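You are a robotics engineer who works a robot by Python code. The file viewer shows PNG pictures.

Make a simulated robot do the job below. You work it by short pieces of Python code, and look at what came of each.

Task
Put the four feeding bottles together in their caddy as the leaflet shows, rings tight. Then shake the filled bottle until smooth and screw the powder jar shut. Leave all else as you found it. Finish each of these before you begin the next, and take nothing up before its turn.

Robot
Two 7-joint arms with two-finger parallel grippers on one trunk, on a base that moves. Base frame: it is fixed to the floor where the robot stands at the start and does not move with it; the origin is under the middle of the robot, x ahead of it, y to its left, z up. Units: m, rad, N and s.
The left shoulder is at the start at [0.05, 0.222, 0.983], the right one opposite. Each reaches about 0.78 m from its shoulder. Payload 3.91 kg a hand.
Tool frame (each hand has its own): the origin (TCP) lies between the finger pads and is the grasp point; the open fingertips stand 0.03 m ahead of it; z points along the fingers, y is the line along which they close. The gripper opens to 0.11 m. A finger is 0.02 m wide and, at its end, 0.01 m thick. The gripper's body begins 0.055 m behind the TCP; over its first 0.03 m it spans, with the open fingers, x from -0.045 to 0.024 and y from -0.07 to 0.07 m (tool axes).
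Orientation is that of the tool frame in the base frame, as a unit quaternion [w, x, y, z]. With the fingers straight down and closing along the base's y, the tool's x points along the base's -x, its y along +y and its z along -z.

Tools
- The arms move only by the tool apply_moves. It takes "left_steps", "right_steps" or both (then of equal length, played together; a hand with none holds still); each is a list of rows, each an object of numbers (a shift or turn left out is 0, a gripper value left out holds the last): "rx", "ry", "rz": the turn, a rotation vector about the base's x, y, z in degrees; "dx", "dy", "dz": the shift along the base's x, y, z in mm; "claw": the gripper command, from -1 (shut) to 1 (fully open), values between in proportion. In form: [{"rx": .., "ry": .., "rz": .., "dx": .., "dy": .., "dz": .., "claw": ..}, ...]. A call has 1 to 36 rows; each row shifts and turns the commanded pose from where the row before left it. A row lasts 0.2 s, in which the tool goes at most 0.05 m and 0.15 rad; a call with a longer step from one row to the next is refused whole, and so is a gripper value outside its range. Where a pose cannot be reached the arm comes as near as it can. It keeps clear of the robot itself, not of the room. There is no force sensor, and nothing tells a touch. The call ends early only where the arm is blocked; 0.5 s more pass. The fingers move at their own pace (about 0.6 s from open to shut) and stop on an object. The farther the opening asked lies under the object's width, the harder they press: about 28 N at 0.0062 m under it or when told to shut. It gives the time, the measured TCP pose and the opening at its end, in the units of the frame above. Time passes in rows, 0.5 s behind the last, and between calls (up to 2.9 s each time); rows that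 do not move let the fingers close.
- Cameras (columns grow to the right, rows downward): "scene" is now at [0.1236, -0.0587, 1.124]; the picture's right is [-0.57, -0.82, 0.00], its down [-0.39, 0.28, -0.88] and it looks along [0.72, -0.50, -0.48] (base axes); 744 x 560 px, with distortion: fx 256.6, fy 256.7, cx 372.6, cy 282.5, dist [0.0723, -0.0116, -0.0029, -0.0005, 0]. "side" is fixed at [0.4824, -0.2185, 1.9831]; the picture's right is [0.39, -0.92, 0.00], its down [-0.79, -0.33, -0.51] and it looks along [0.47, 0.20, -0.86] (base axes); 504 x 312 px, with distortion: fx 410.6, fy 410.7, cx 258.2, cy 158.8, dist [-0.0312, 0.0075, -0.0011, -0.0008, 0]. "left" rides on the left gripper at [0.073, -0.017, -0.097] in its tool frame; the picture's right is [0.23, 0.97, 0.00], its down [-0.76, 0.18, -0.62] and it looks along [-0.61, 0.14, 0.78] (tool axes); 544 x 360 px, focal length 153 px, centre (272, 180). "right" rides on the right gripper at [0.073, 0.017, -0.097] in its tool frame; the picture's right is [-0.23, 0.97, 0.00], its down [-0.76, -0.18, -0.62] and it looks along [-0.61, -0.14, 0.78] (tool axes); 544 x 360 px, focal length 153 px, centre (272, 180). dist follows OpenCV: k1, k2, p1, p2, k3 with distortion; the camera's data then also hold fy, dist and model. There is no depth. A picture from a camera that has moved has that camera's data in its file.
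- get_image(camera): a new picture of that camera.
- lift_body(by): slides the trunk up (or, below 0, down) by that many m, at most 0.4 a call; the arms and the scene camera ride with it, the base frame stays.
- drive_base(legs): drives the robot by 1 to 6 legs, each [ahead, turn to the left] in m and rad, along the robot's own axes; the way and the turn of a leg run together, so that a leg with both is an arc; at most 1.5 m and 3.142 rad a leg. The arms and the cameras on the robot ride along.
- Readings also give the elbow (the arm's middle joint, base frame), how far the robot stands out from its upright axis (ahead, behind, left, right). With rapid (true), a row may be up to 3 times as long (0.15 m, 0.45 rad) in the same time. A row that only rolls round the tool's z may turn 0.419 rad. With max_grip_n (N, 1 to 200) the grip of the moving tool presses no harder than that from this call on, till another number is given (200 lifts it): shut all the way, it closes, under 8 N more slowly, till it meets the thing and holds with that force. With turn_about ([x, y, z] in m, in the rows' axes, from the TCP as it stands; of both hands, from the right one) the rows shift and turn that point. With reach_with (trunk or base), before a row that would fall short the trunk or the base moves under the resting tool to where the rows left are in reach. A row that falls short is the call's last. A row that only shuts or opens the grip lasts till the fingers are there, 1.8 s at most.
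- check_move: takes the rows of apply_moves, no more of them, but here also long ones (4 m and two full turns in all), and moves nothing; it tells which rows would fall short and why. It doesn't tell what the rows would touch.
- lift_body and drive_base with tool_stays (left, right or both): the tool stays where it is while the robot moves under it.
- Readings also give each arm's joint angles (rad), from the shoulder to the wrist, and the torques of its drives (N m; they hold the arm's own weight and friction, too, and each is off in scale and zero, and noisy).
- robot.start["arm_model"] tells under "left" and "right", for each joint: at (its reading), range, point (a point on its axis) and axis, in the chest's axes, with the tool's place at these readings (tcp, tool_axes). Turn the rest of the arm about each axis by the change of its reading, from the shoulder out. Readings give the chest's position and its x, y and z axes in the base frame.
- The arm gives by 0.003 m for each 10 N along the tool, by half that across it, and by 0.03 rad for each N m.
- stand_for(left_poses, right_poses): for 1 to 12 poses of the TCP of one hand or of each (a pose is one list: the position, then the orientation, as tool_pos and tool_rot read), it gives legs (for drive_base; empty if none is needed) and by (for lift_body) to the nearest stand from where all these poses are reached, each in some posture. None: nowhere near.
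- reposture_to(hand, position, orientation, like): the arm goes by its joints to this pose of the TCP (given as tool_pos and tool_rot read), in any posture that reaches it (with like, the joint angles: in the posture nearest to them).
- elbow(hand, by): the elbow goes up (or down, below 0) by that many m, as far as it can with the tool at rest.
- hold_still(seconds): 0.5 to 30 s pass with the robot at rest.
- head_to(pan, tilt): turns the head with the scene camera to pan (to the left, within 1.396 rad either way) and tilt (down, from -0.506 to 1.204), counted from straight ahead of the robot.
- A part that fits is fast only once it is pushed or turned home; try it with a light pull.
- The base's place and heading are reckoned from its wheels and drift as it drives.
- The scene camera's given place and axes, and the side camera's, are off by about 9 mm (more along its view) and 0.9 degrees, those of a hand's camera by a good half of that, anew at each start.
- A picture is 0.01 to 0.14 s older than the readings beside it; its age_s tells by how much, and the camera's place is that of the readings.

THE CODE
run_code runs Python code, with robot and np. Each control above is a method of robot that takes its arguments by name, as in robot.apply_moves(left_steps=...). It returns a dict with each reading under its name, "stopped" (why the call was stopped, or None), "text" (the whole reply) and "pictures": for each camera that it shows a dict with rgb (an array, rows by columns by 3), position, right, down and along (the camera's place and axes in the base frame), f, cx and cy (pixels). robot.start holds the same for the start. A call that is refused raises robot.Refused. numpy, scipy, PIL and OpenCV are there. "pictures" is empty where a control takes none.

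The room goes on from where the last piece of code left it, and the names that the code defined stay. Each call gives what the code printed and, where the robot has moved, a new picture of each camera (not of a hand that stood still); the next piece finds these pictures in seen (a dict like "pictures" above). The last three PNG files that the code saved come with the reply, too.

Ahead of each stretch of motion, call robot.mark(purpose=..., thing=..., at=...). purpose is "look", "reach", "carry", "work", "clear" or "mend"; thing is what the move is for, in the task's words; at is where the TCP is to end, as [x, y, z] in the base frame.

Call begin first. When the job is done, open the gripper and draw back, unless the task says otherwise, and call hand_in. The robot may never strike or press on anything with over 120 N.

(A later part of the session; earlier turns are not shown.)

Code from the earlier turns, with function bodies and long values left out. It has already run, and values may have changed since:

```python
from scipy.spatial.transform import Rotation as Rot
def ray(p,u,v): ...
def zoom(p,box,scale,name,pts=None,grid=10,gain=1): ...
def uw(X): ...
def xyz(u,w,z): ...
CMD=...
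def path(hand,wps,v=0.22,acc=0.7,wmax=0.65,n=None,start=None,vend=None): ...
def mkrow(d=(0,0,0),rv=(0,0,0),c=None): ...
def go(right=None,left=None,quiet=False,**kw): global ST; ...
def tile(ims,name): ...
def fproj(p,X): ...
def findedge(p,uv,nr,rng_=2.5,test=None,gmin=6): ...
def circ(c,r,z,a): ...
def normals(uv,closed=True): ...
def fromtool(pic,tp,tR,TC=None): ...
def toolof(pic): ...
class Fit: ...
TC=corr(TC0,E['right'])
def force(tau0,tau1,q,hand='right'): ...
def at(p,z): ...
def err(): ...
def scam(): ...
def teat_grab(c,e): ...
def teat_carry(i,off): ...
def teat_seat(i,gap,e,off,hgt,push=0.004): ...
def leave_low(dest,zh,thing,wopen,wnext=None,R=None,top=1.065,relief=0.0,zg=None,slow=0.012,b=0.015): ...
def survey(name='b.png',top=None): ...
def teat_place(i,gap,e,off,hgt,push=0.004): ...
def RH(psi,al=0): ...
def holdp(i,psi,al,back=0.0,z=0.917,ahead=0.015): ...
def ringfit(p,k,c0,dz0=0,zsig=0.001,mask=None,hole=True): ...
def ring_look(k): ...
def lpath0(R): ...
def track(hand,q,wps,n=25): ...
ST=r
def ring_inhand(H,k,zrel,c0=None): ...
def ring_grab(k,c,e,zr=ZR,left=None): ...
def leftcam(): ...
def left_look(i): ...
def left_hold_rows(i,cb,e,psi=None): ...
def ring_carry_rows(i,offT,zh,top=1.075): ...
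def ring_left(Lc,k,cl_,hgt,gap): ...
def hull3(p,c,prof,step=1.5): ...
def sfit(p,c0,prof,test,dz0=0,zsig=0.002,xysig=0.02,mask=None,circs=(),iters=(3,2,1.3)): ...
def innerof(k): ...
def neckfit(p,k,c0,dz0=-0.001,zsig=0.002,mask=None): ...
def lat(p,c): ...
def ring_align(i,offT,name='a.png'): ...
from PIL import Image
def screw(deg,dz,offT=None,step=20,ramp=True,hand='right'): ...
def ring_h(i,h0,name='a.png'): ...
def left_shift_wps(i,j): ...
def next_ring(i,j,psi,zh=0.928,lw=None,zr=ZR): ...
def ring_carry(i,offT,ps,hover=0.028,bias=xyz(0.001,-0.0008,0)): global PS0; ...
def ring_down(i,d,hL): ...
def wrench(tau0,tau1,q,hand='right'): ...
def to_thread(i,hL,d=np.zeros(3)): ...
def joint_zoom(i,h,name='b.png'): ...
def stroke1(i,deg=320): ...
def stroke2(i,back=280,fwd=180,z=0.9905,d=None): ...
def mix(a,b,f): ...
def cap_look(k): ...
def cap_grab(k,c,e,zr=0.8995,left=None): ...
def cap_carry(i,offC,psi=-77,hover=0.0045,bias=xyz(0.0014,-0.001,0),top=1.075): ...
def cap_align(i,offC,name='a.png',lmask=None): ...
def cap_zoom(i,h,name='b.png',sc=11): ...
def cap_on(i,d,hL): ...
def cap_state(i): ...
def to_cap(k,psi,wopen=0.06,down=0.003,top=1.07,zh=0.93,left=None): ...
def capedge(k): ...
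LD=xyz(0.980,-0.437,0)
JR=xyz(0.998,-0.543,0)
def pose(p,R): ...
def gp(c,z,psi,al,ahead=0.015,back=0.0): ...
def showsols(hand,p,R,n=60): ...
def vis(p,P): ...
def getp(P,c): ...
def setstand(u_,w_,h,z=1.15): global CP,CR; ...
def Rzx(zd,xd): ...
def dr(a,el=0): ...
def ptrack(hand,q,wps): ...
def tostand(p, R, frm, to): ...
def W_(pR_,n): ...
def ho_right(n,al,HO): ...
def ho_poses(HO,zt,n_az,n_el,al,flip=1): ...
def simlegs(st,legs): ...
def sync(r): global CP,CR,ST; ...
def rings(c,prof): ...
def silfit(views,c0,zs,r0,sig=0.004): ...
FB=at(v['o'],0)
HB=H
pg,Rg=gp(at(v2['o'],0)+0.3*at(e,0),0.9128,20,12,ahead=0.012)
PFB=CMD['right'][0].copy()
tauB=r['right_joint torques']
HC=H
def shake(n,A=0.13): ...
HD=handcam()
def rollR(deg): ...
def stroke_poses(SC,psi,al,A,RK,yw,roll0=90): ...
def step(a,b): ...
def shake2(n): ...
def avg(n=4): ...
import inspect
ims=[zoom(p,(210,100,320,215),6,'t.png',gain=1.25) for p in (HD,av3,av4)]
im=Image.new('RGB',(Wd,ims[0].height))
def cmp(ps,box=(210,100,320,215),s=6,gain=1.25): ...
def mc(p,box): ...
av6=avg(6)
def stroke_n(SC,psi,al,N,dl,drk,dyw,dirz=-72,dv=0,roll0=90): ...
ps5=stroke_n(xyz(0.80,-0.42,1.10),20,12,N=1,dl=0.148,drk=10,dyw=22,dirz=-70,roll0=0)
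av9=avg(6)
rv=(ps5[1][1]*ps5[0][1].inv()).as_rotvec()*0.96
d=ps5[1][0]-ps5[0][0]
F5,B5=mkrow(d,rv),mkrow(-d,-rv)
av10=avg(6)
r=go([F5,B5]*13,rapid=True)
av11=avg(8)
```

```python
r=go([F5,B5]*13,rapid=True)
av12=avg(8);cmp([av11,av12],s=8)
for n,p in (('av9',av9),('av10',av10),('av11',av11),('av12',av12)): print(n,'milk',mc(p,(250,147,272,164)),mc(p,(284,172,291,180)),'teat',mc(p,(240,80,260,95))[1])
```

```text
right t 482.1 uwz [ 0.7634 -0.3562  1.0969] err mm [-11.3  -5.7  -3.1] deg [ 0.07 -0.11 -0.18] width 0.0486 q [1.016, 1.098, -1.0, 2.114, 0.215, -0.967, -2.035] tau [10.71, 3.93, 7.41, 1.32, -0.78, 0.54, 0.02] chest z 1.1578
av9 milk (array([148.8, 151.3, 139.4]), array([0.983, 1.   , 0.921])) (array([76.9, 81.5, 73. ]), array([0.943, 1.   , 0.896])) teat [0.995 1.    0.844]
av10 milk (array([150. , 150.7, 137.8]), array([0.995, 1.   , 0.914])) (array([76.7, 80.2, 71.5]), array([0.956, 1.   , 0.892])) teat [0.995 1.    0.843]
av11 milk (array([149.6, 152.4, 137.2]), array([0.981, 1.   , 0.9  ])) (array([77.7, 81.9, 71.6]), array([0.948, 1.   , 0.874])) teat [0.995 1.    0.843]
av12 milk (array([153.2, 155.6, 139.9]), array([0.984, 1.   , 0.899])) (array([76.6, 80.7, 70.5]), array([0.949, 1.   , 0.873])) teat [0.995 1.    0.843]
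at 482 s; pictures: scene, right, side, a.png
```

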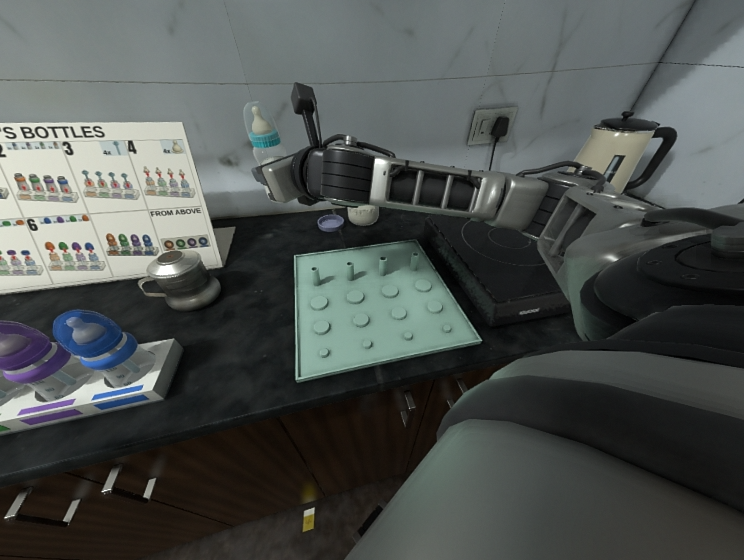

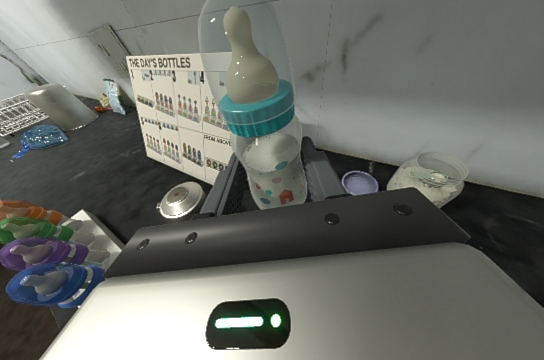

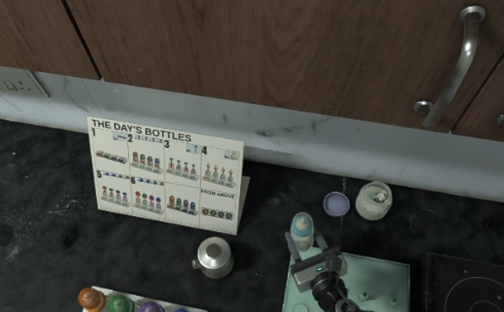

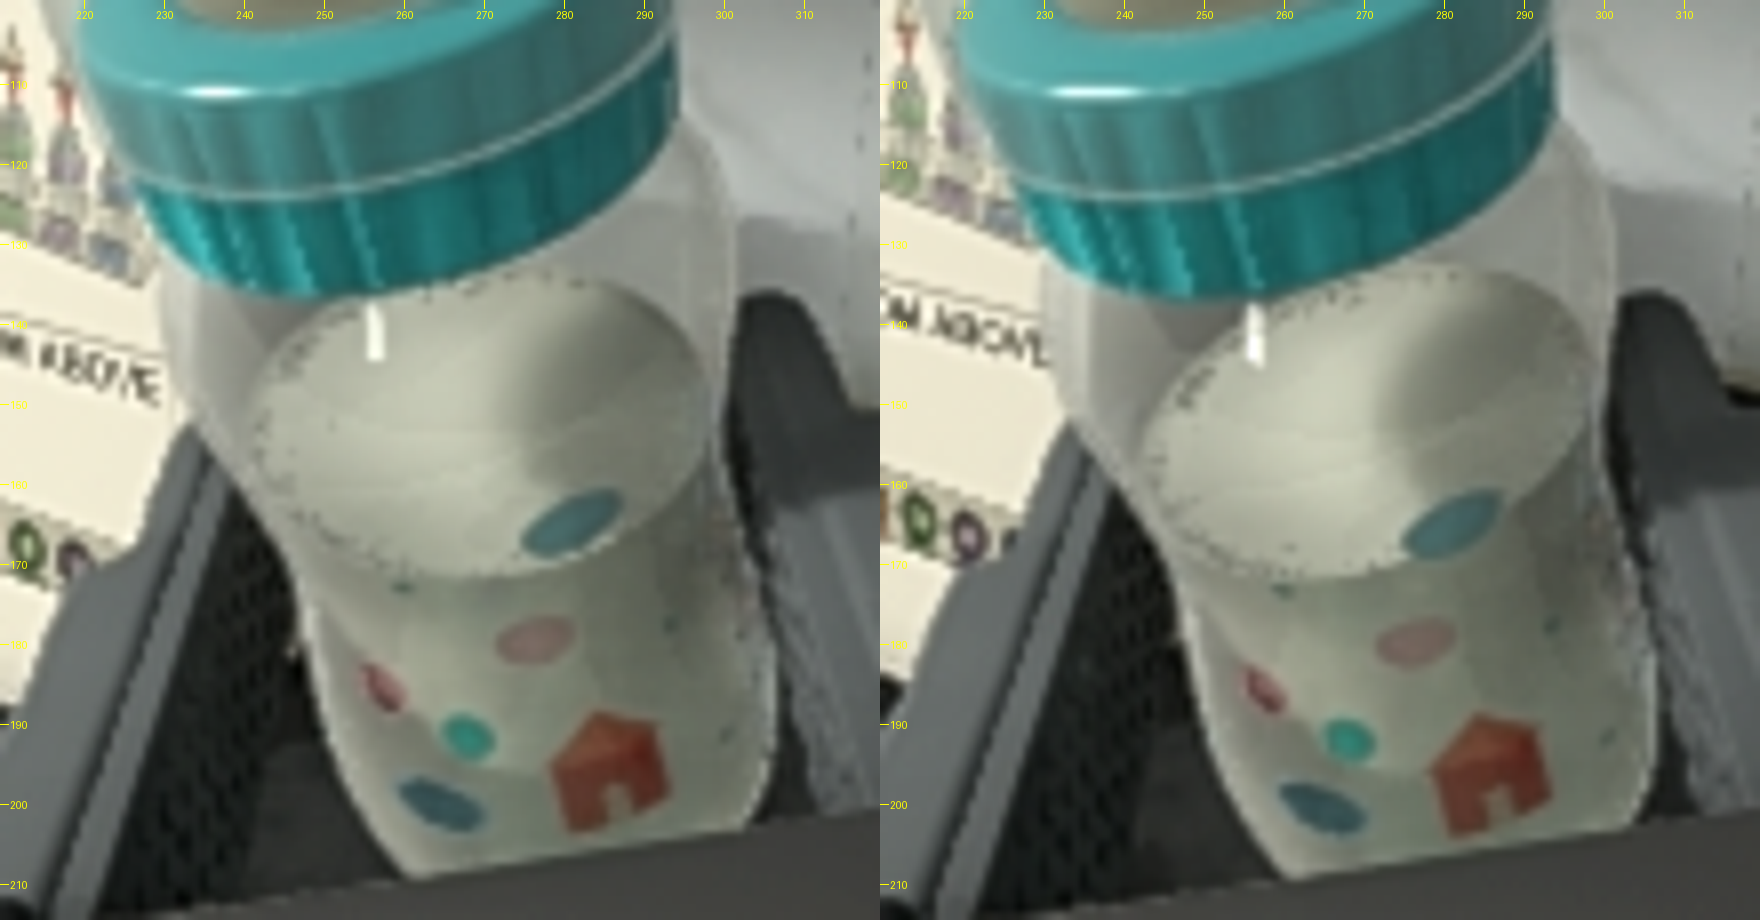

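```python
print(uw(PFB),FB,tauB)
cmp([HD,av12],box=(190,0,320,215),s=5)
```

```text
[ 0.9728 -0.3168  0.9153] [ 1.0251 -0.1084  0.    ] [16.68, 2.01, 3.69, 0.75, -0.29, -0.31, -0.04]
at 482 s; pictures: a.png
```

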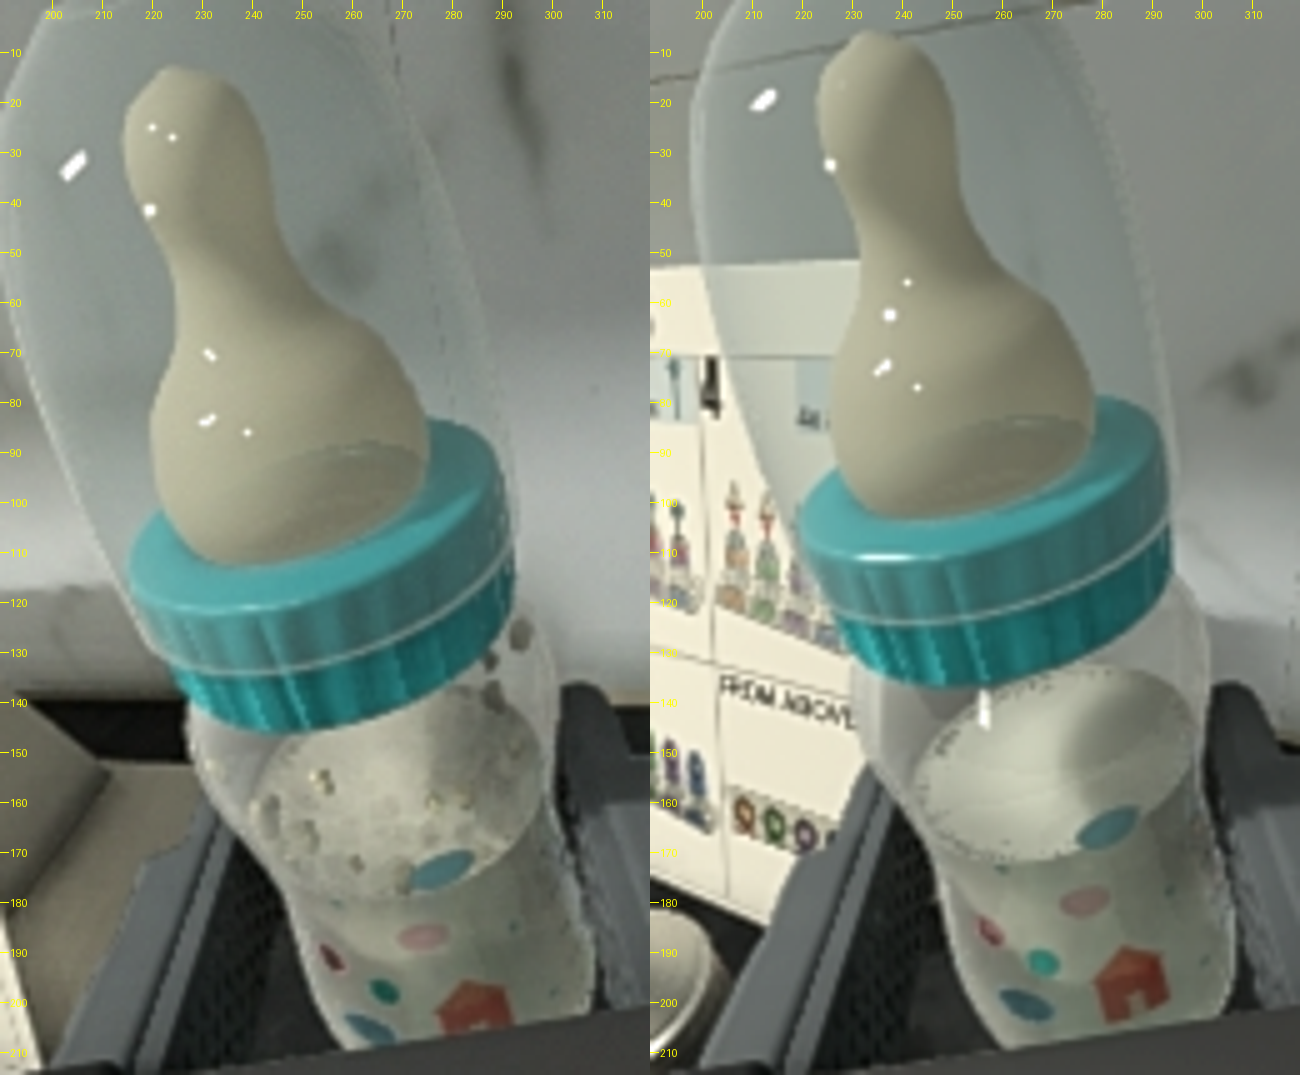

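```python
from scipy.optimize import least_squares
c0_=fromtool(HD,PFB,Rg,TC)
def hitcyl(p,u,v,c,rf):
    o,d=ray(p,u,v)
    for t in np.arange(0.03,0.25,0.0001):
        X=o+d*t
        if np.linalg.norm(X[:2]-c[:2])<=rf(X[2]): return X
rf=lambda z:np.interp(z,[0.86,0.89,0.915,0.925,0.94,0.95],[0.029,0.029,0.0252,0.0252,0.0285,0.028])
A0=np.array([(277.9,173.7),(274.1,186.9),(266.5,197.5),(256.9,180.3),(292.3,184.9),(300.3,197.7),(255.5,190.8)])
A1=np.array([(280.9,165.1),(276.5,179.9),(268.3,192.1),(259.9,173.3),(293.5,177.5),(301.1,190.9),(257.3,185.7)])
X0=np.array([hitcyl(c0_,*a,FB,rf) for a in A0]);print(np.round([uw(x) for x in X0],4))
# teat ball centre on the axis
zs=np.arange(0.97,1.03,0.0002);pp=fproj(c0_,np.array([at(FB,z) for z in zs]));k=np.argmin(np.linalg.norm(pp-[229,27],axis=1));print(zs[k],pp[k])
Xt=at(FB,zs[k]);offs=pp[k]-[229,27]
def mv(x,X): return Rot.from_rotvec(xyz(0,0,0)+x[3:]).apply(X-at(FB,0.915))+at(FB,0.915)+x[:3]
def res(x):
    e=(fproj(c0_,mv(x,X0))-A1).ravel()/0.4
    t=(fproj(c0_,mv(x,Xt[None]))[0]-offs-[237,20.5])/0.7
    return np.r_[e,t,(x[:3]@Rg.apply([0,1,0]))/0.0003,x[3:]@Rg.apply([0,0,1])/0.01,x[5]/0.05]
s=least_squares(res,np.zeros(6));x=s.x
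print('shift mm',np.round(uw(x[:3])*1e3,1),'rot deg',np.round(np.degrees(uw(x[3:])),2),'res',np.round(s.fun,1))
print('sd',np.round(np.sqrt(np.diag(np.linalg.inv(s.jac.T@s.jac)))*[1e3,1e3,1e3,57,57,57],2))
```

```text
[[ 0.9624 -0.3276  0.9272]
 [ 0.9601 -0.323   0.915 ]
 [ 0.9562 -0.3158  0.9051]
 [ 0.9575 -0.3136  0.9244]
 [ 0.9681 -0.3335  0.9085]
 [ 0.9697 -0.3377  0.889 ]
 [ 0.9571 -0.3083  0.9112]]
0.9945999999999973 [224.1434  28.8436]
shift mm [4.1 1.4 0.9] rot deg [1.11 2.44 5.46] res [ 0.2  0.3  0.2 -0.3  0.9 -1.   0.3 -0.3 -0.   0.7 -1.4  1.7  0.7 -0.9 -1.3  0.   0.1  1.2  1.9]
sd [0.3  0.21 0.22 0.37 0.52 0.61]
at 482 s; pictures: none, as the robot has not moved
```

```python
Rn=RH(20,10)
PS=at(FB,0.915)-(Rn*Rg.inv()).apply(at(FB,0.915)+x[:3]-PFB);print(uw(PS))
wps=[dict(p=PS+xyz(-0.02,-0.005,0.06),R=Rn,b=0.05),dict(p=PS+xyz(0,0,0.02),b=0.015,v=0.12),dict(p=PS+xyz(0,0,0.004),v=0.05)]
ptrack('right',ST['right_joint angles'],wps)
robot.mark(purpose='carry',thing='filled bottle',at=[float(v) for v in PS])
r=go(path('right',wps));print(uw(r['right_elbow']),np.round(uw(err())*1e3,1))
tA=r['right_joint torques']
```

```text
[ 0.9687 -0.3183  0.9139]
              [ 0.99  0.59 -0.98  1.08 -0.23 -0.53 -1.82] err 0.0002 elbow [ 0.57 -0.59  1.02]
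              [ 0.98  0.45 -0.91  0.8  -0.46 -0.36 -1.69] err 0.0001 elbow [ 0.57 -0.56  1.01]
              [ 0.95  0.41 -0.86  0.74 -0.58 -0.32 -1.62] err 0.0 elbow [ 0.56 -0.55  1.01]
right t 485.0 uwz [ 0.9666 -0.3173  0.9202] err mm [-2.1  1.   2.3] deg [0.28 0.13 0.03] width 0.0486 q [0.953, 0.422, -0.869, 0.757, -0.557, -0.332, -1.625] tau [17.54, 2.49, 3.44, 3.72, -0.3, 0.0, -0.08] chest z 1.1578
[ 0.5642 -0.551   1.0066] [-2.1 -0.1  2.1]
at 485 s; pictures: scene, right, side
```

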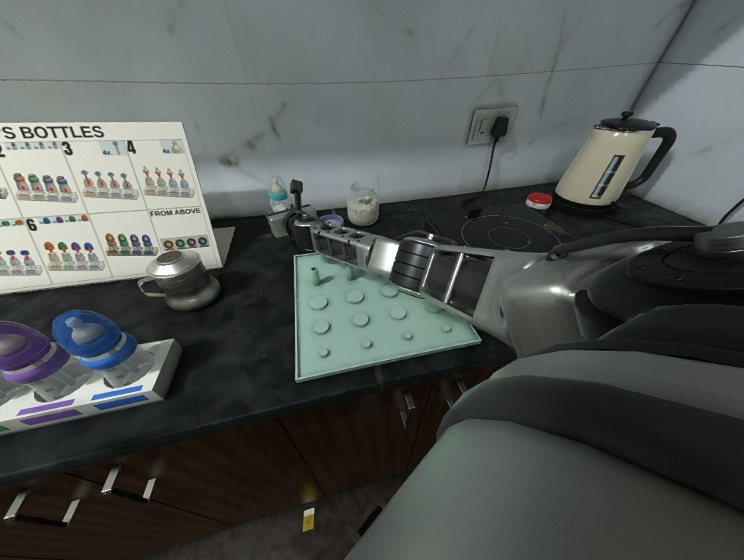

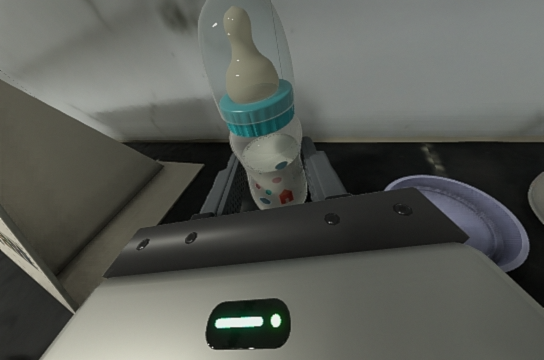

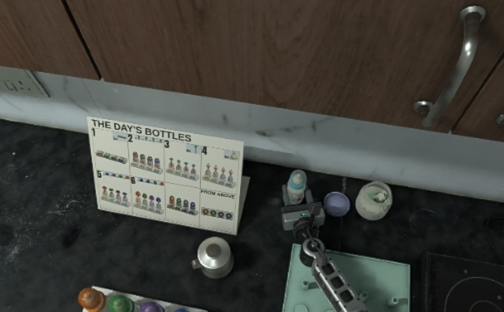

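```python
r=go([mkrow((0,0,-0.003)),mkrow((0,0,-0.0025)),mkrow((0,0,-0.0015)),mkrow((0,0,-0.001))]);print(np.round(uw(err())*1e3,1),force(tA,r['right_joint torques'],r['right_joint angles']),force(tauB,r['right_joint torques'],r['right_joint angles']))
av13=avg();cmp([av12,av13],box=(190,0,320,215),s=4)
```

```text
right t 486.1 uwz [ 0.9678 -0.3176  0.9135] err mm [-1.   0.7  3.6] deg [-0.17 -0.39  0.08] width 0.0486 q [0.951, 0.391, -0.834, 0.7, -0.656, -0.302, -1.573] tau [13.48, 1.74, 2.45, 2.99, 0.05, 0.16, 0.15] chest z 1.1576
[-0.3  0.5  3.9] [-6.0527 -1.9758 -4.6043] [-35.9224 -14.4537  11.6384]
at 486 s; pictures: scene, right, side, a.png
```

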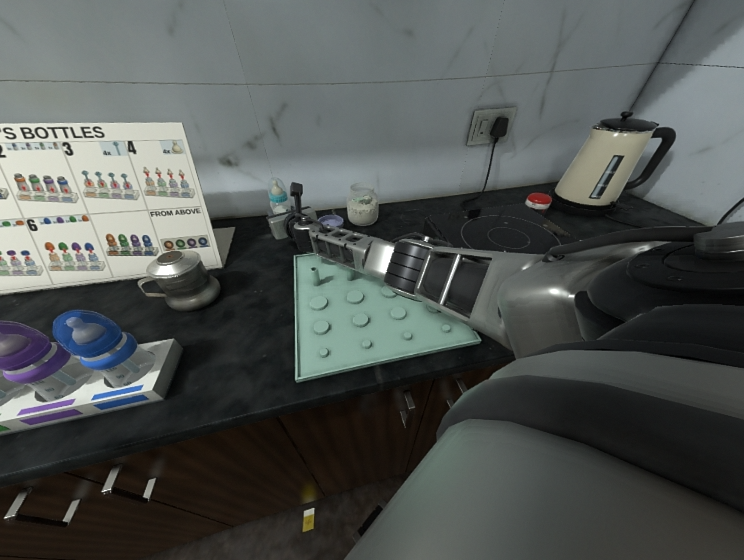

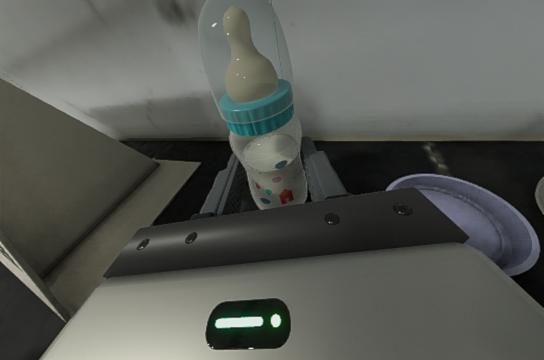

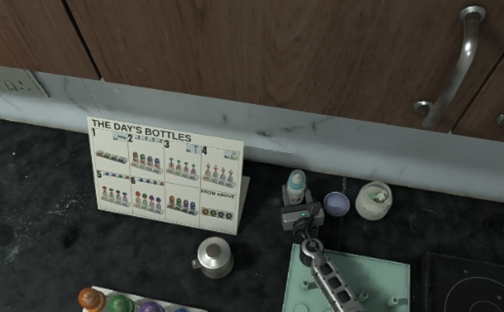

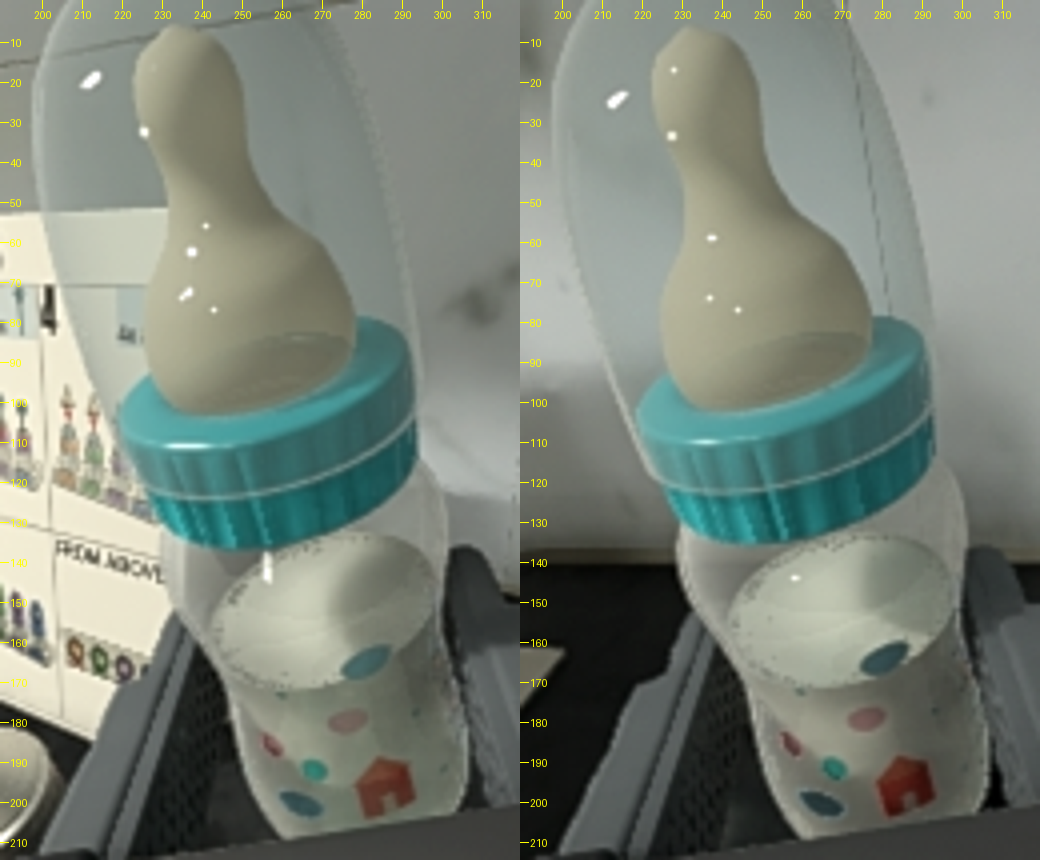

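```python
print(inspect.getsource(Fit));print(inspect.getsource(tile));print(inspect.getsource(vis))
def oldcam(p):
    tp,tR=toolof(p);q=fromtool(p,tp,tR,TC);q['tp']=tp;q['tR']=tR;return q
VW={k:oldcam(globals()[k]) for k in ('HB','HC','av3','av6','av8','av12','av13')}
print(uw(LD),uw(JR))
ims=[]
for k,p in VW.items():
    c=fproj(p,at(LD,0.87))[0];pts=fproj(p,circ(LD,0.0395,0.874,np.linspace(0,6.28,40)))
    hw=int(max(30,np.ptp(pts[:,0])*0.65));print(k,uw(p['tp']),c.round(),hw)
    ims.append(zoom(p,(int(c[0])-hw,int(c[1])-hw,int(c[0])+hw,int(c[1])+hw),480/(2*hw),'/tmp/t.jpg',pts=pts,gain=1.3))
im=Image.new('RGB',(480*4,960))
for i,x_ in enumerate(ims): im.paste(x_,(480*(i%4),480*(i//4)))
im.save('a.png')
```

```text
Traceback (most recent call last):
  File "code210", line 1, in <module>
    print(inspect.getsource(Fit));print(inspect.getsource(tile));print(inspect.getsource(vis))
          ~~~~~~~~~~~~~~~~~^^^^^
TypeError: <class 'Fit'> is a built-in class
at 486 s; pictures: none, as the robot has not moved
```

```python
def oldcam(p):
    tp,tR=toolof(p);q=fromtool(p,tp,tR,TC);q['tp']=tp;q['tR']=tR;return q
VW={k:oldcam(globals()[k]) for k in ('HB','HC','av3','av6','av8','av12','av13')}
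print(uw(LD),uw(JR))
def mosaic(views,ptsf,cen,name='a.png',n=4,sz=480,gain=1.3,mg=0.65):
    ims=[]
    for k,p in views.items():
        pts=ptsf(p);c=(pts.max(0)+pts.min(0))/2
        hw=int(max(25,np.ptp(pts,axis=0).max()*mg))
        ims.append(zoom(p,(int(c[0])-hw,int(c[1])-hw,int(c[0])+hw,int(c[1])+hw),sz/(2*hw),'/tmp/t.jpg',pts=pts,gain=gain,grid=20))
    im=Image.new('RGB',(sz*min(n,len(ims)),sz*((len(ims)-1)//n+1)))
    for i,x_ in enumerate(ims): im.paste(x_,(sz*(i%n),sz*(i//n)))
    im.save(name)
a40=np.linspace(0,2*np.pi,40,endpoint=False)
mosaic(VW,lambda p:fproj(p,circ(LD,0.0395,0.874,a40)),None)
```

```text
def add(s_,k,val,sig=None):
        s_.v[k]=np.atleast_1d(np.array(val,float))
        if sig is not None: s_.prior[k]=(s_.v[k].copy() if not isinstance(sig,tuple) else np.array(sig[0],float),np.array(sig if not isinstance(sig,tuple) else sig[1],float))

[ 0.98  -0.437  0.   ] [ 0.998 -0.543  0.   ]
at 486 s; pictures: a.png
```

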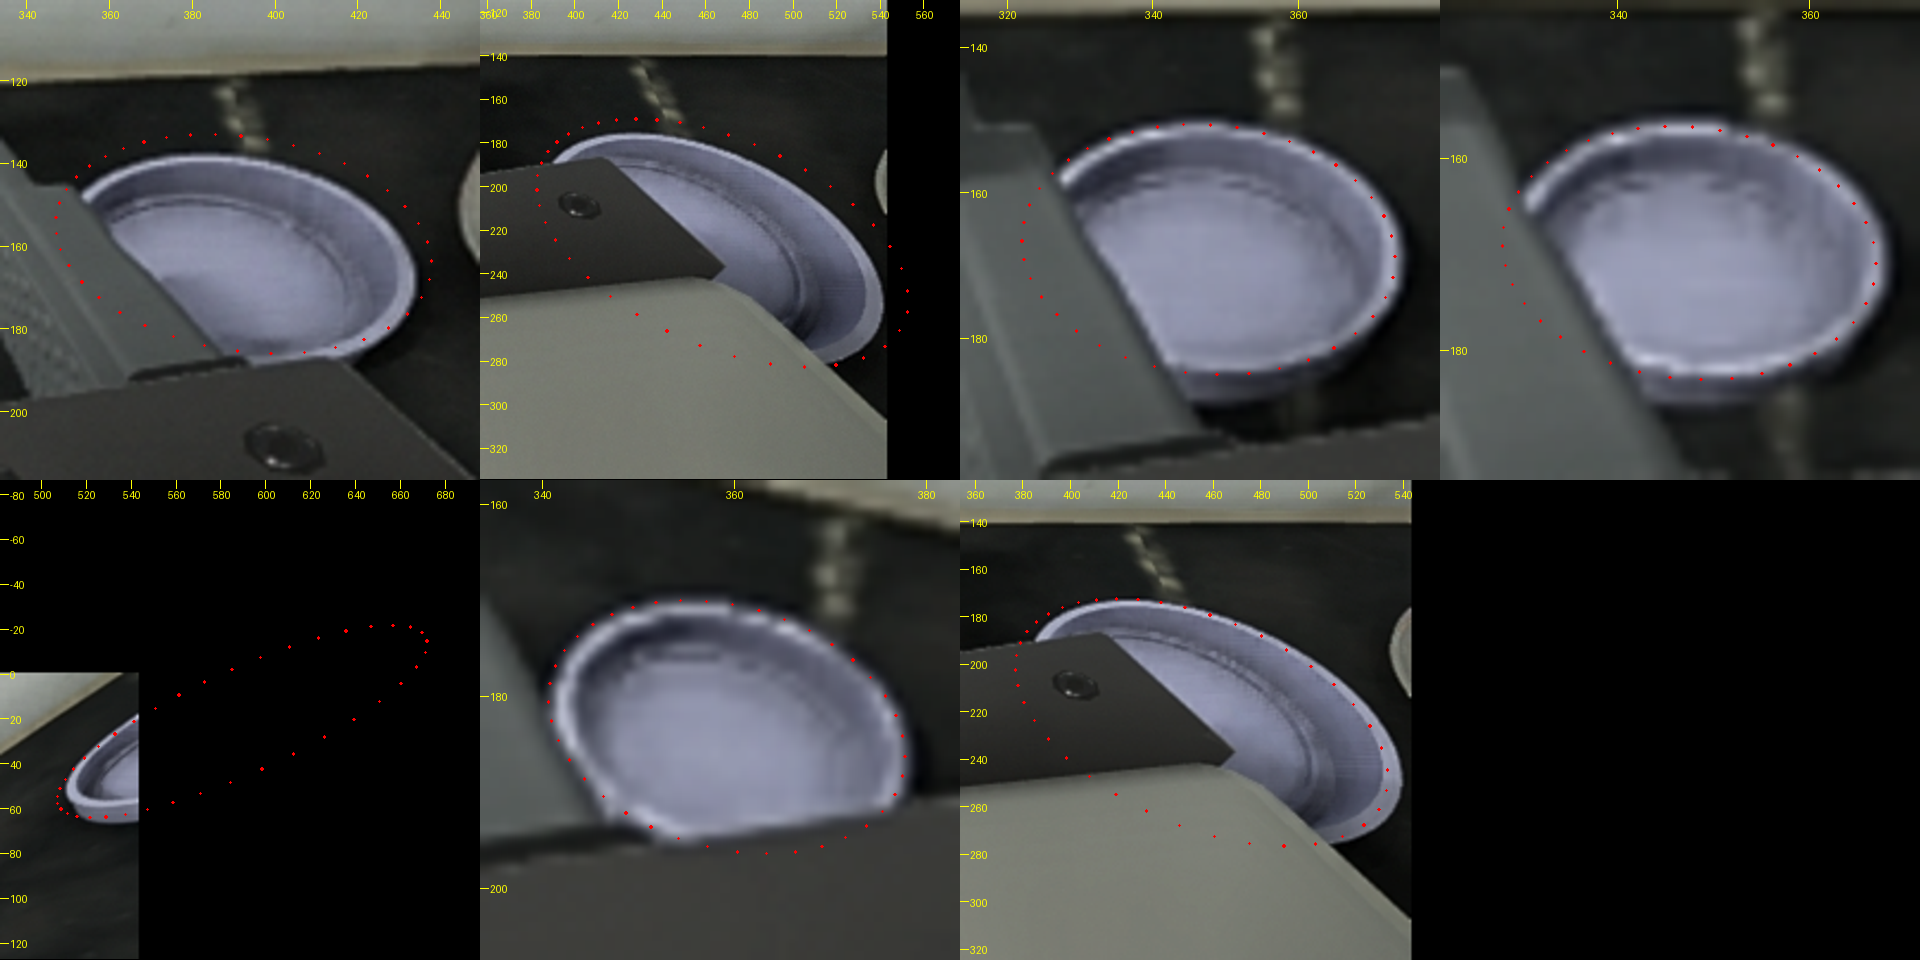

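```python
VW['HB']=HB;VW['HC']=HC;VW.pop('av8')
for k in ('av9','av10','av11'): VW[k]=oldcam(globals()[k])
aN=np.linspace(0,2*np.pi,120,endpoint=False)
def tl(i,o): return ((i[...,2]>i[...,1]+6)&(i.sum(-1)>o.sum(-1)+90)&(o.sum(-1)<200)).astype(float)
G=Fit();G.add('o',LD[:2],[0.01,0.01]);G.add('r',[0.0395],[0.005]);G.add('z',[0.874],[0.005])
for k in VW: G.add('e'+k,[0,0,0],[0.001,0.001,0.001])
for rg in (4,2.5,1.5):
    M=[]
    for k,p in VW.items():
        uv=fproj(p,circ(G.v['o'],G.v['r'][0],G.v['z'][0],aN)+G.v['e'+k]);nr=normals(uv);q,ok=findedge(p,uv,nr,rg,tl);M.append((k,aN[ok],q[ok],nr[ok]))
    o=G.solve(lambda d:[((fproj(VW[k],circ(d['o'],d['r'][0],d['z'][0],a_)+d['e'+k])-q_)*n_).sum(1)/0.4 for k,a_,q_,n_ in M],loss='cauchy')
print(uw(np.r_[G.v['o'],0]),G.v['r'],G.v['z'],[(m[0],len(m[1]),np.round(uw(G.v['e'+m[0]])*1e3,1)) for m in M])
GL=G
ims={k:VW[k] for k in ('HB','HC','av3','av6','av12','av13')}
def pf(p):
    k=[k for k in VW if VW[k] is p][0]
    return fproj(p,np.vstack([circ(G.v['o'],G.v['r'][0],G.v['z'][0],a40),circ(G.v['o'],G.v['r'][0],0.860,a40)])+G.v['e'+k])
mosaic(ims,pf,None,n=3,sz=600)
```

```text
[ 0.9813 -0.4394  0.    ] [0.0392] [0.873] [('HB', 81, array([ 0.7, -0.8, -0.9])), ('HC', 65, array([-0.7, -2.3, -1.4])), ('av3', 87, array([-0.4,  0.5,  0.7])), ('av6', 96, array([-0.6,  0. ,  1.6])), ('av12', 106, array([-0.5,  1.3,  0.1])), ('av13', 74, array([-0.3, -1.5, -0.2])), ('av9', 71, array([ 1. , -0.7,  0.5])), ('av10', 57, array([ 0.2,  1.2, -0. ])), ('av11', 60, array([ 0.6,  2.1, -0.3]))]
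at 486 s; pictures: a.png
```

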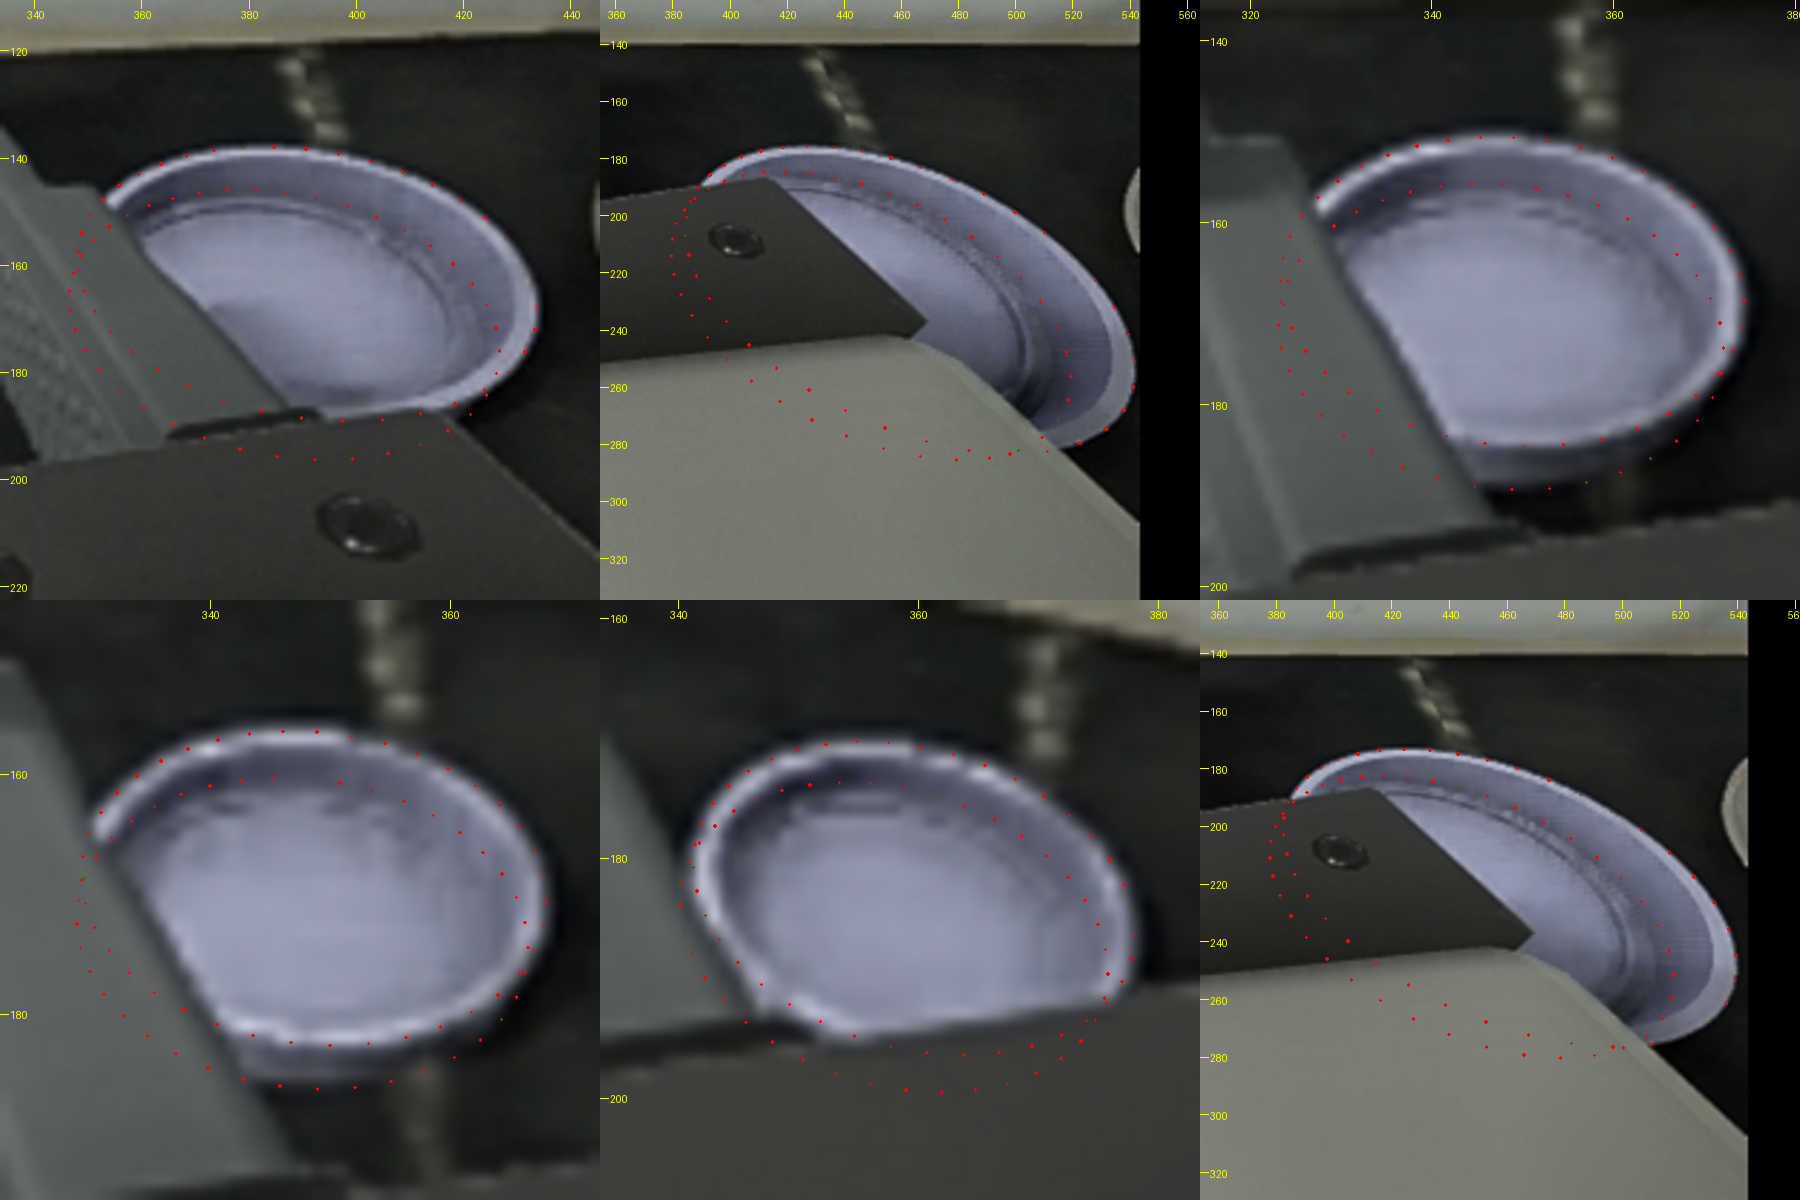

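```python
LD=xyz(0.981,-0.4403,0)
JP=[(0.048,0.87),(0.048,0.925),(0.035,0.957)]
ims={k:VW[k] for k in ('HB','av3','av6','av12')}
def pf(p):
    k=[k for k in VW if VW[k] is p][0]
    return fproj(p,np.vstack([circ(JR,r_,z_,a40) for r_,z_ in JP])+GL.v['e'+k])
mosaic(ims,pf,None,n=2,sz=800,gain=1.2,mg=0.58)
S0=scam()
zoom(S0,(310,170,400,240),12,'b.png',pts=fproj(S0,np.vstack([circ(JR,r_,z_,a40) for r_,z_ in JP]+[circ(LD,0.0392,0.873,a40)])),gain=1.2)
```

```text
at 486 s; pictures: a.png, b.png
```

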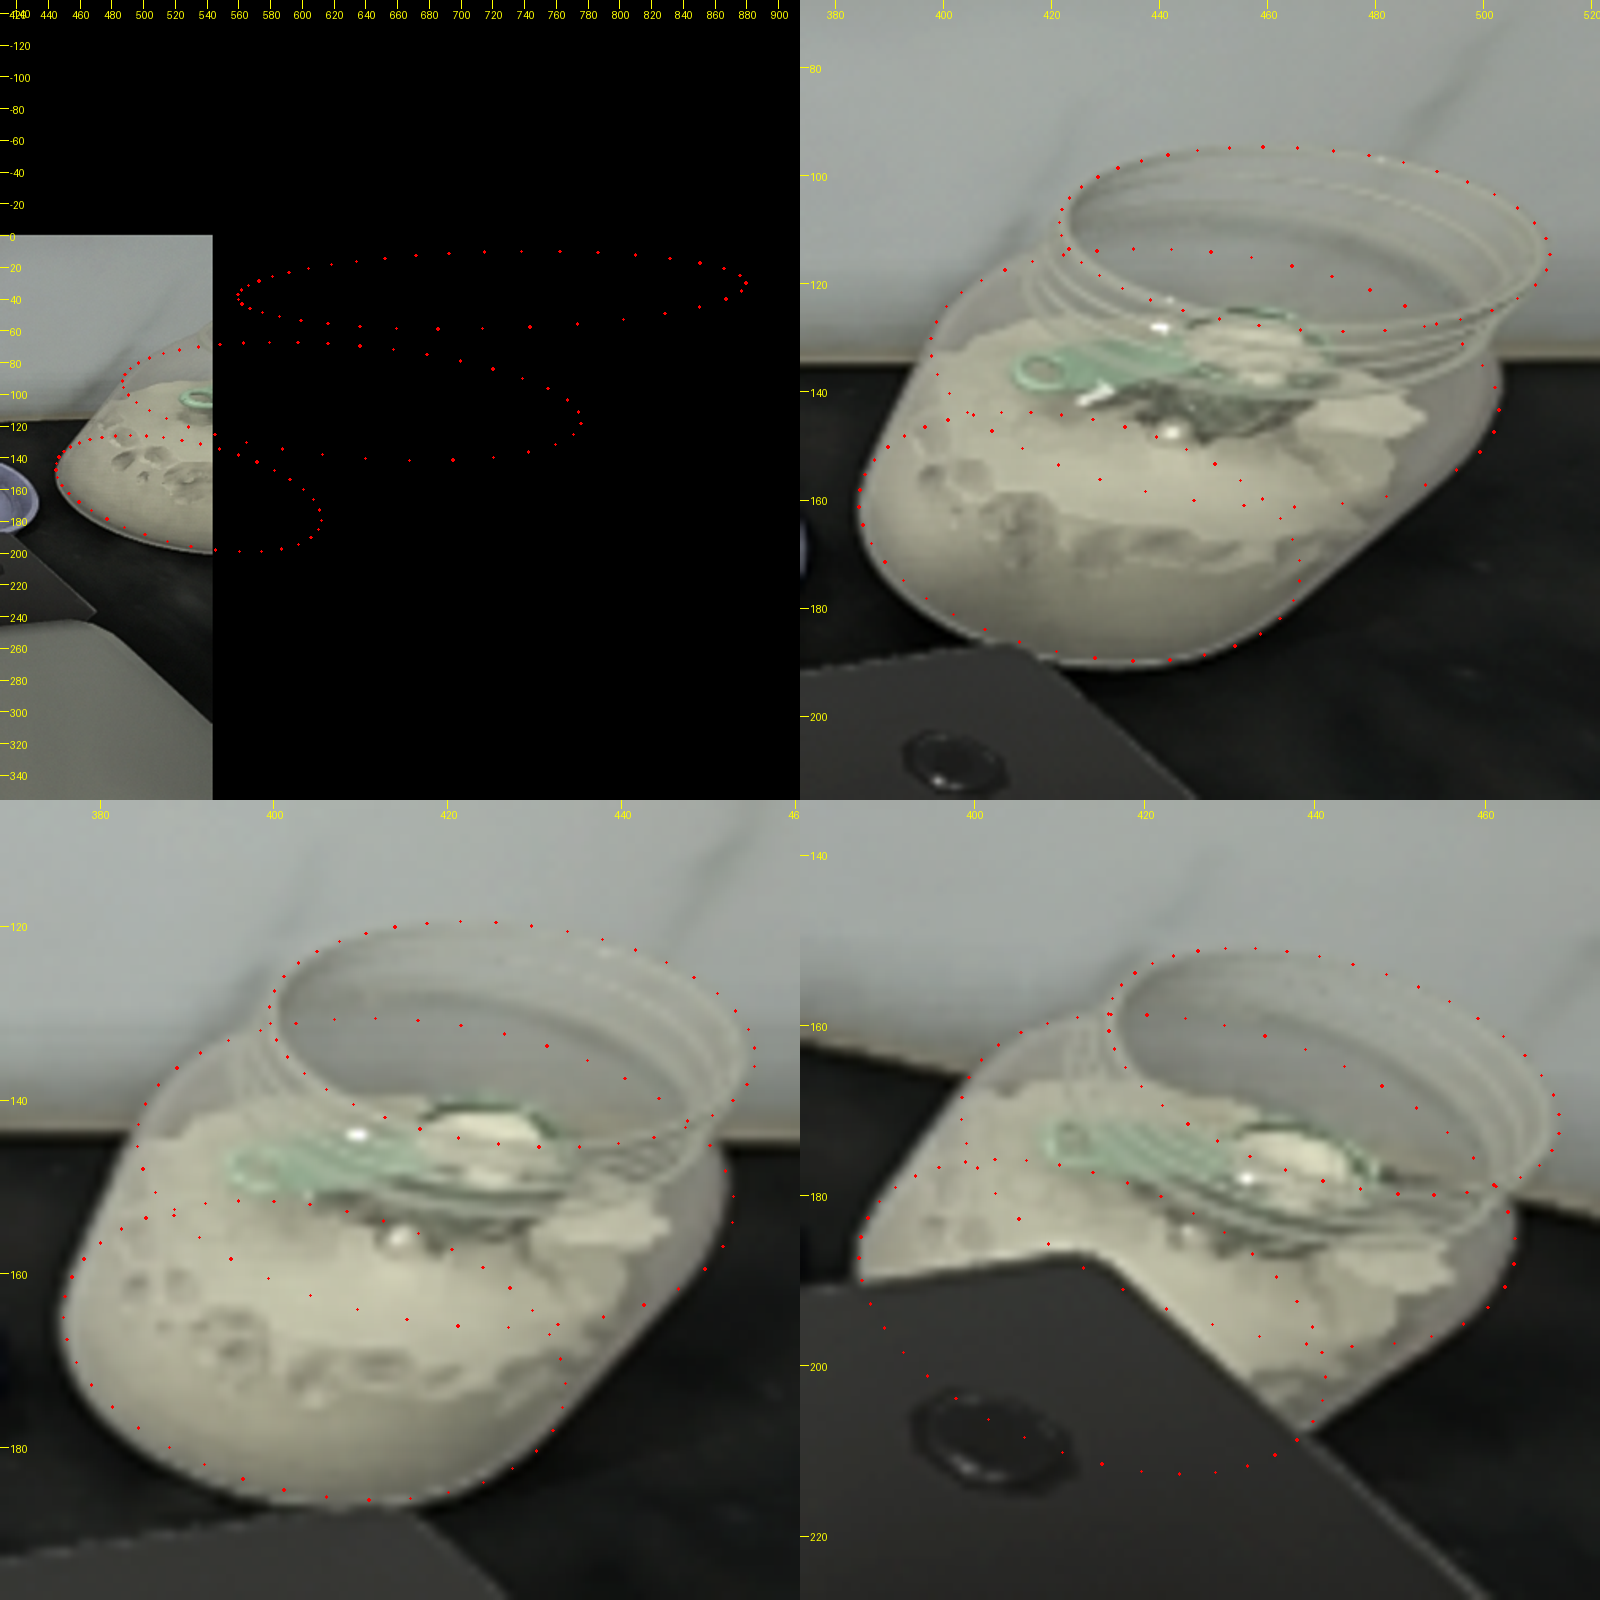

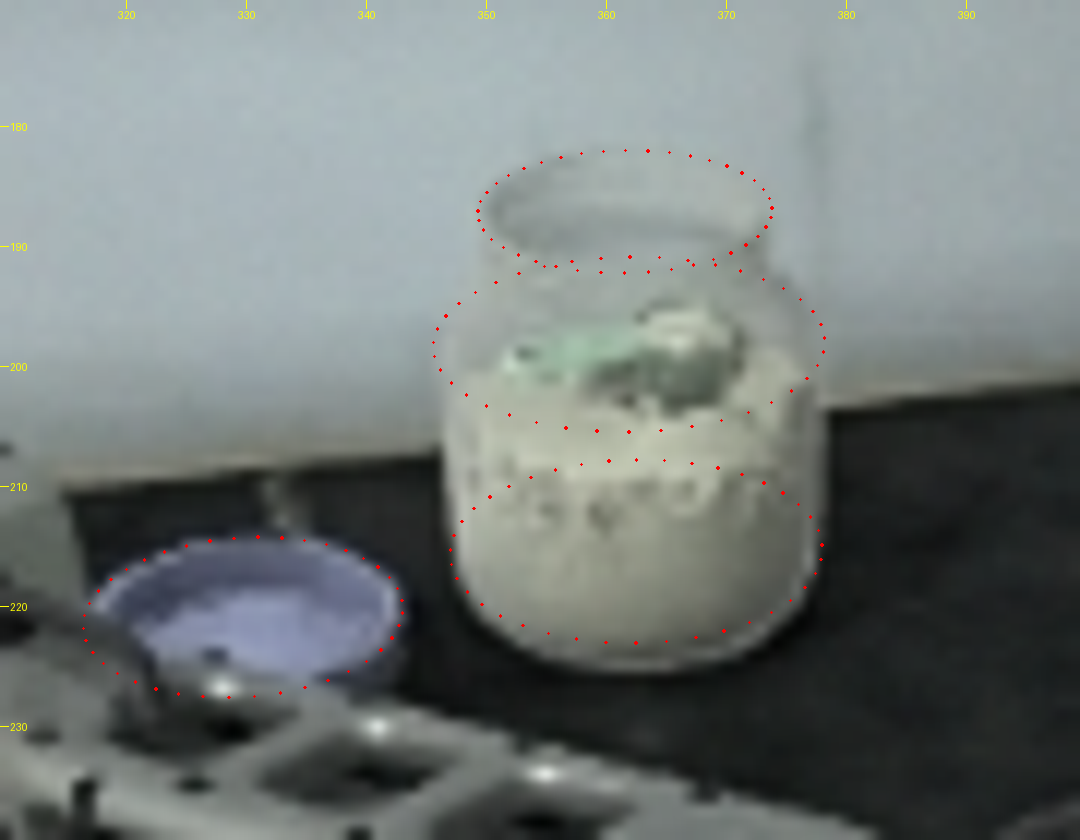

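```python
def handpts(op,n=6):
    P=[]
    for s in (-1,1):
        for z in np.linspace(-0.055,0.03,18):
            t=np.interp(z,[-0.055,0.0,0.03],[0.022,0.014,0.010])
            for x_ in (-0.01,0,0.01):
                for y in (op/2,op/2+t): P.append((x_,s*y,z))
    for x_ in np.linspace(-0.045,0.024,n):
        for y in np.linspace(-0.07,0.07,2*n):
            for z in (-0.055,-0.085): P.append((x_,y,z))
    for y in np.linspace(-0.03,0.065,6):
        for x_ in (0.06,0.09):
            for z in (-0.085,-0.115): P.append((x_,y,z))
    return np.array(P)
def cyld(X,c,r,z0,z1):
    dr_=np.linalg.norm(X[:,:2]-c[:2],axis=1)-r;dz=np.maximum(z0-X[:,2],X[:,2]-z1)
    return np.where((dr_<0)&(dz<0),np.maximum(dr_,dz),np.hypot(np.maximum(dr_,0),np.maximum(dz,0))).min()
def clear(p,R,op):
    X=p+R.apply(handpts(op));return dict(jar=round(cyld(X,JR,0.0485,0.86,0.957),4),bottle=round(cyld(X,FB,0.03,0.86,1.01),4),lid=round(cyld(X,LD,0.0392,0.86,0.873),4),top=round(X[:,2].min()-0.86,4))
qn=ST['right_joint angles']
for psi in (-15,-20,-25):
    RL=RH(psi,40);PL=at(LD,0.8895)-dr(psi)*0.016
    print(psi,clear(PL,RL,0.087))
    zt=RL.apply([0,0,1])
    wps=[dict(p=CMD['right'][0]-CMD['right'][1].apply([0,0,0.06])+[0,0,0.008]),dict(p=PL-zt*0.09+[0,0,0.01],R=RL),dict(p=PL-zt*0.035),dict(p=PL),dict(p=PL+[0,0,0.03]-zt*0.03)]
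    ptrack('right',qn,wps)
```

```text
-15 {'jar': np.float64(0.0023), 'bottle': np.float64(0.0257), 'lid': np.float64(0.0043), 'top': np.float64(0.0026)}
              [ 0.8   0.63 -0.9   1.23 -0.4  -0.57 -1.72] err 0.0002 elbow [ 0.55 -0.62  0.99]
              [ 1.    0.6  -0.83  1.27  0.2  -1.42 -1.97] err 0.0002 elbow [ 0.57 -0.6   1.03]
              [ 1.03  0.53 -0.85  0.96  0.18 -1.18 -1.99] err 0.0 elbow [ 0.58 -0.58  1.03]
              [ 1.08  0.44 -0.86  0.68  0.17 -1.01 -2.03] err 0.0 elbow [ 0.58 -0.55  1.04]
              [ 1.07  0.54 -0.84  0.98  0.2  -1.23 -2.03] err 0.0 elbow [ 0.58 -0.58  1.04]
-20 {'jar': np.float64(0.0045), 'bottle': np.float64(0.0214), 'lid': np.float64(0.0043), 'top': np.float64(0.0026)}
              [ 0.8   0.63 -0.9   1.23 -0.4  -0.57 -1.72] err 0.0002 elbow [ 0.55 -0.62  0.99]
              [ 1.03  0.53 -0.81  1.18  0.13 -1.47 -1.93] err 0.0002 elbow [ 0.58 -0.58  1.03]
              [ 1.05  0.46 -0.82  0.87  0.11 -1.22 -1.94] err 0.0 elbow [ 0.58 -0.55  1.03]
              [ 1.12  0.37 -0.83  0.57  0.1  -1.03 -1.97] err 0.0 elbow [ 0.58 -0.53  1.05]
              [ 1.09  0.47 -0.81  0.89  0.13 -1.27 -1.98] err 0.0 elbow [ 0.58 -0.56  1.04]
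-25 {'jar': np.float64(0.0073), 'bottle': np.float64(0.0172), 'lid': np.float64(0.0043), 'top': np.float64(0.0026)}
              [ 0.8   0.63 -0.9   1.23 -0.4  -0.57 -1.72] err 0.0002 elbow [ 0.55 -0.62  0.99]
              [ 1.06  0.45 -0.79  1.08  0.06 -1.5  -1.89] err 0.0002 elbow [ 0.58 -0.55  1.03]
              [ 1.09  0.39 -0.8   0.76  0.05 -1.25 -1.89] err 0.0 elbow [ 0.58 -0.53  1.04]
              [ 1.18  0.28 -0.81  0.39  0.03 -1.02 -1.91] err 0.0001 elbow [ 0.58 -0.5   1.06]
              [ 1.13  0.4  -0.79  0.79  0.06 -1.29 -1.93] err 0.0001 elbow [ 0.58 -0.53  1.05]
at 486 s; pictures: none, as the robot has not moved
```

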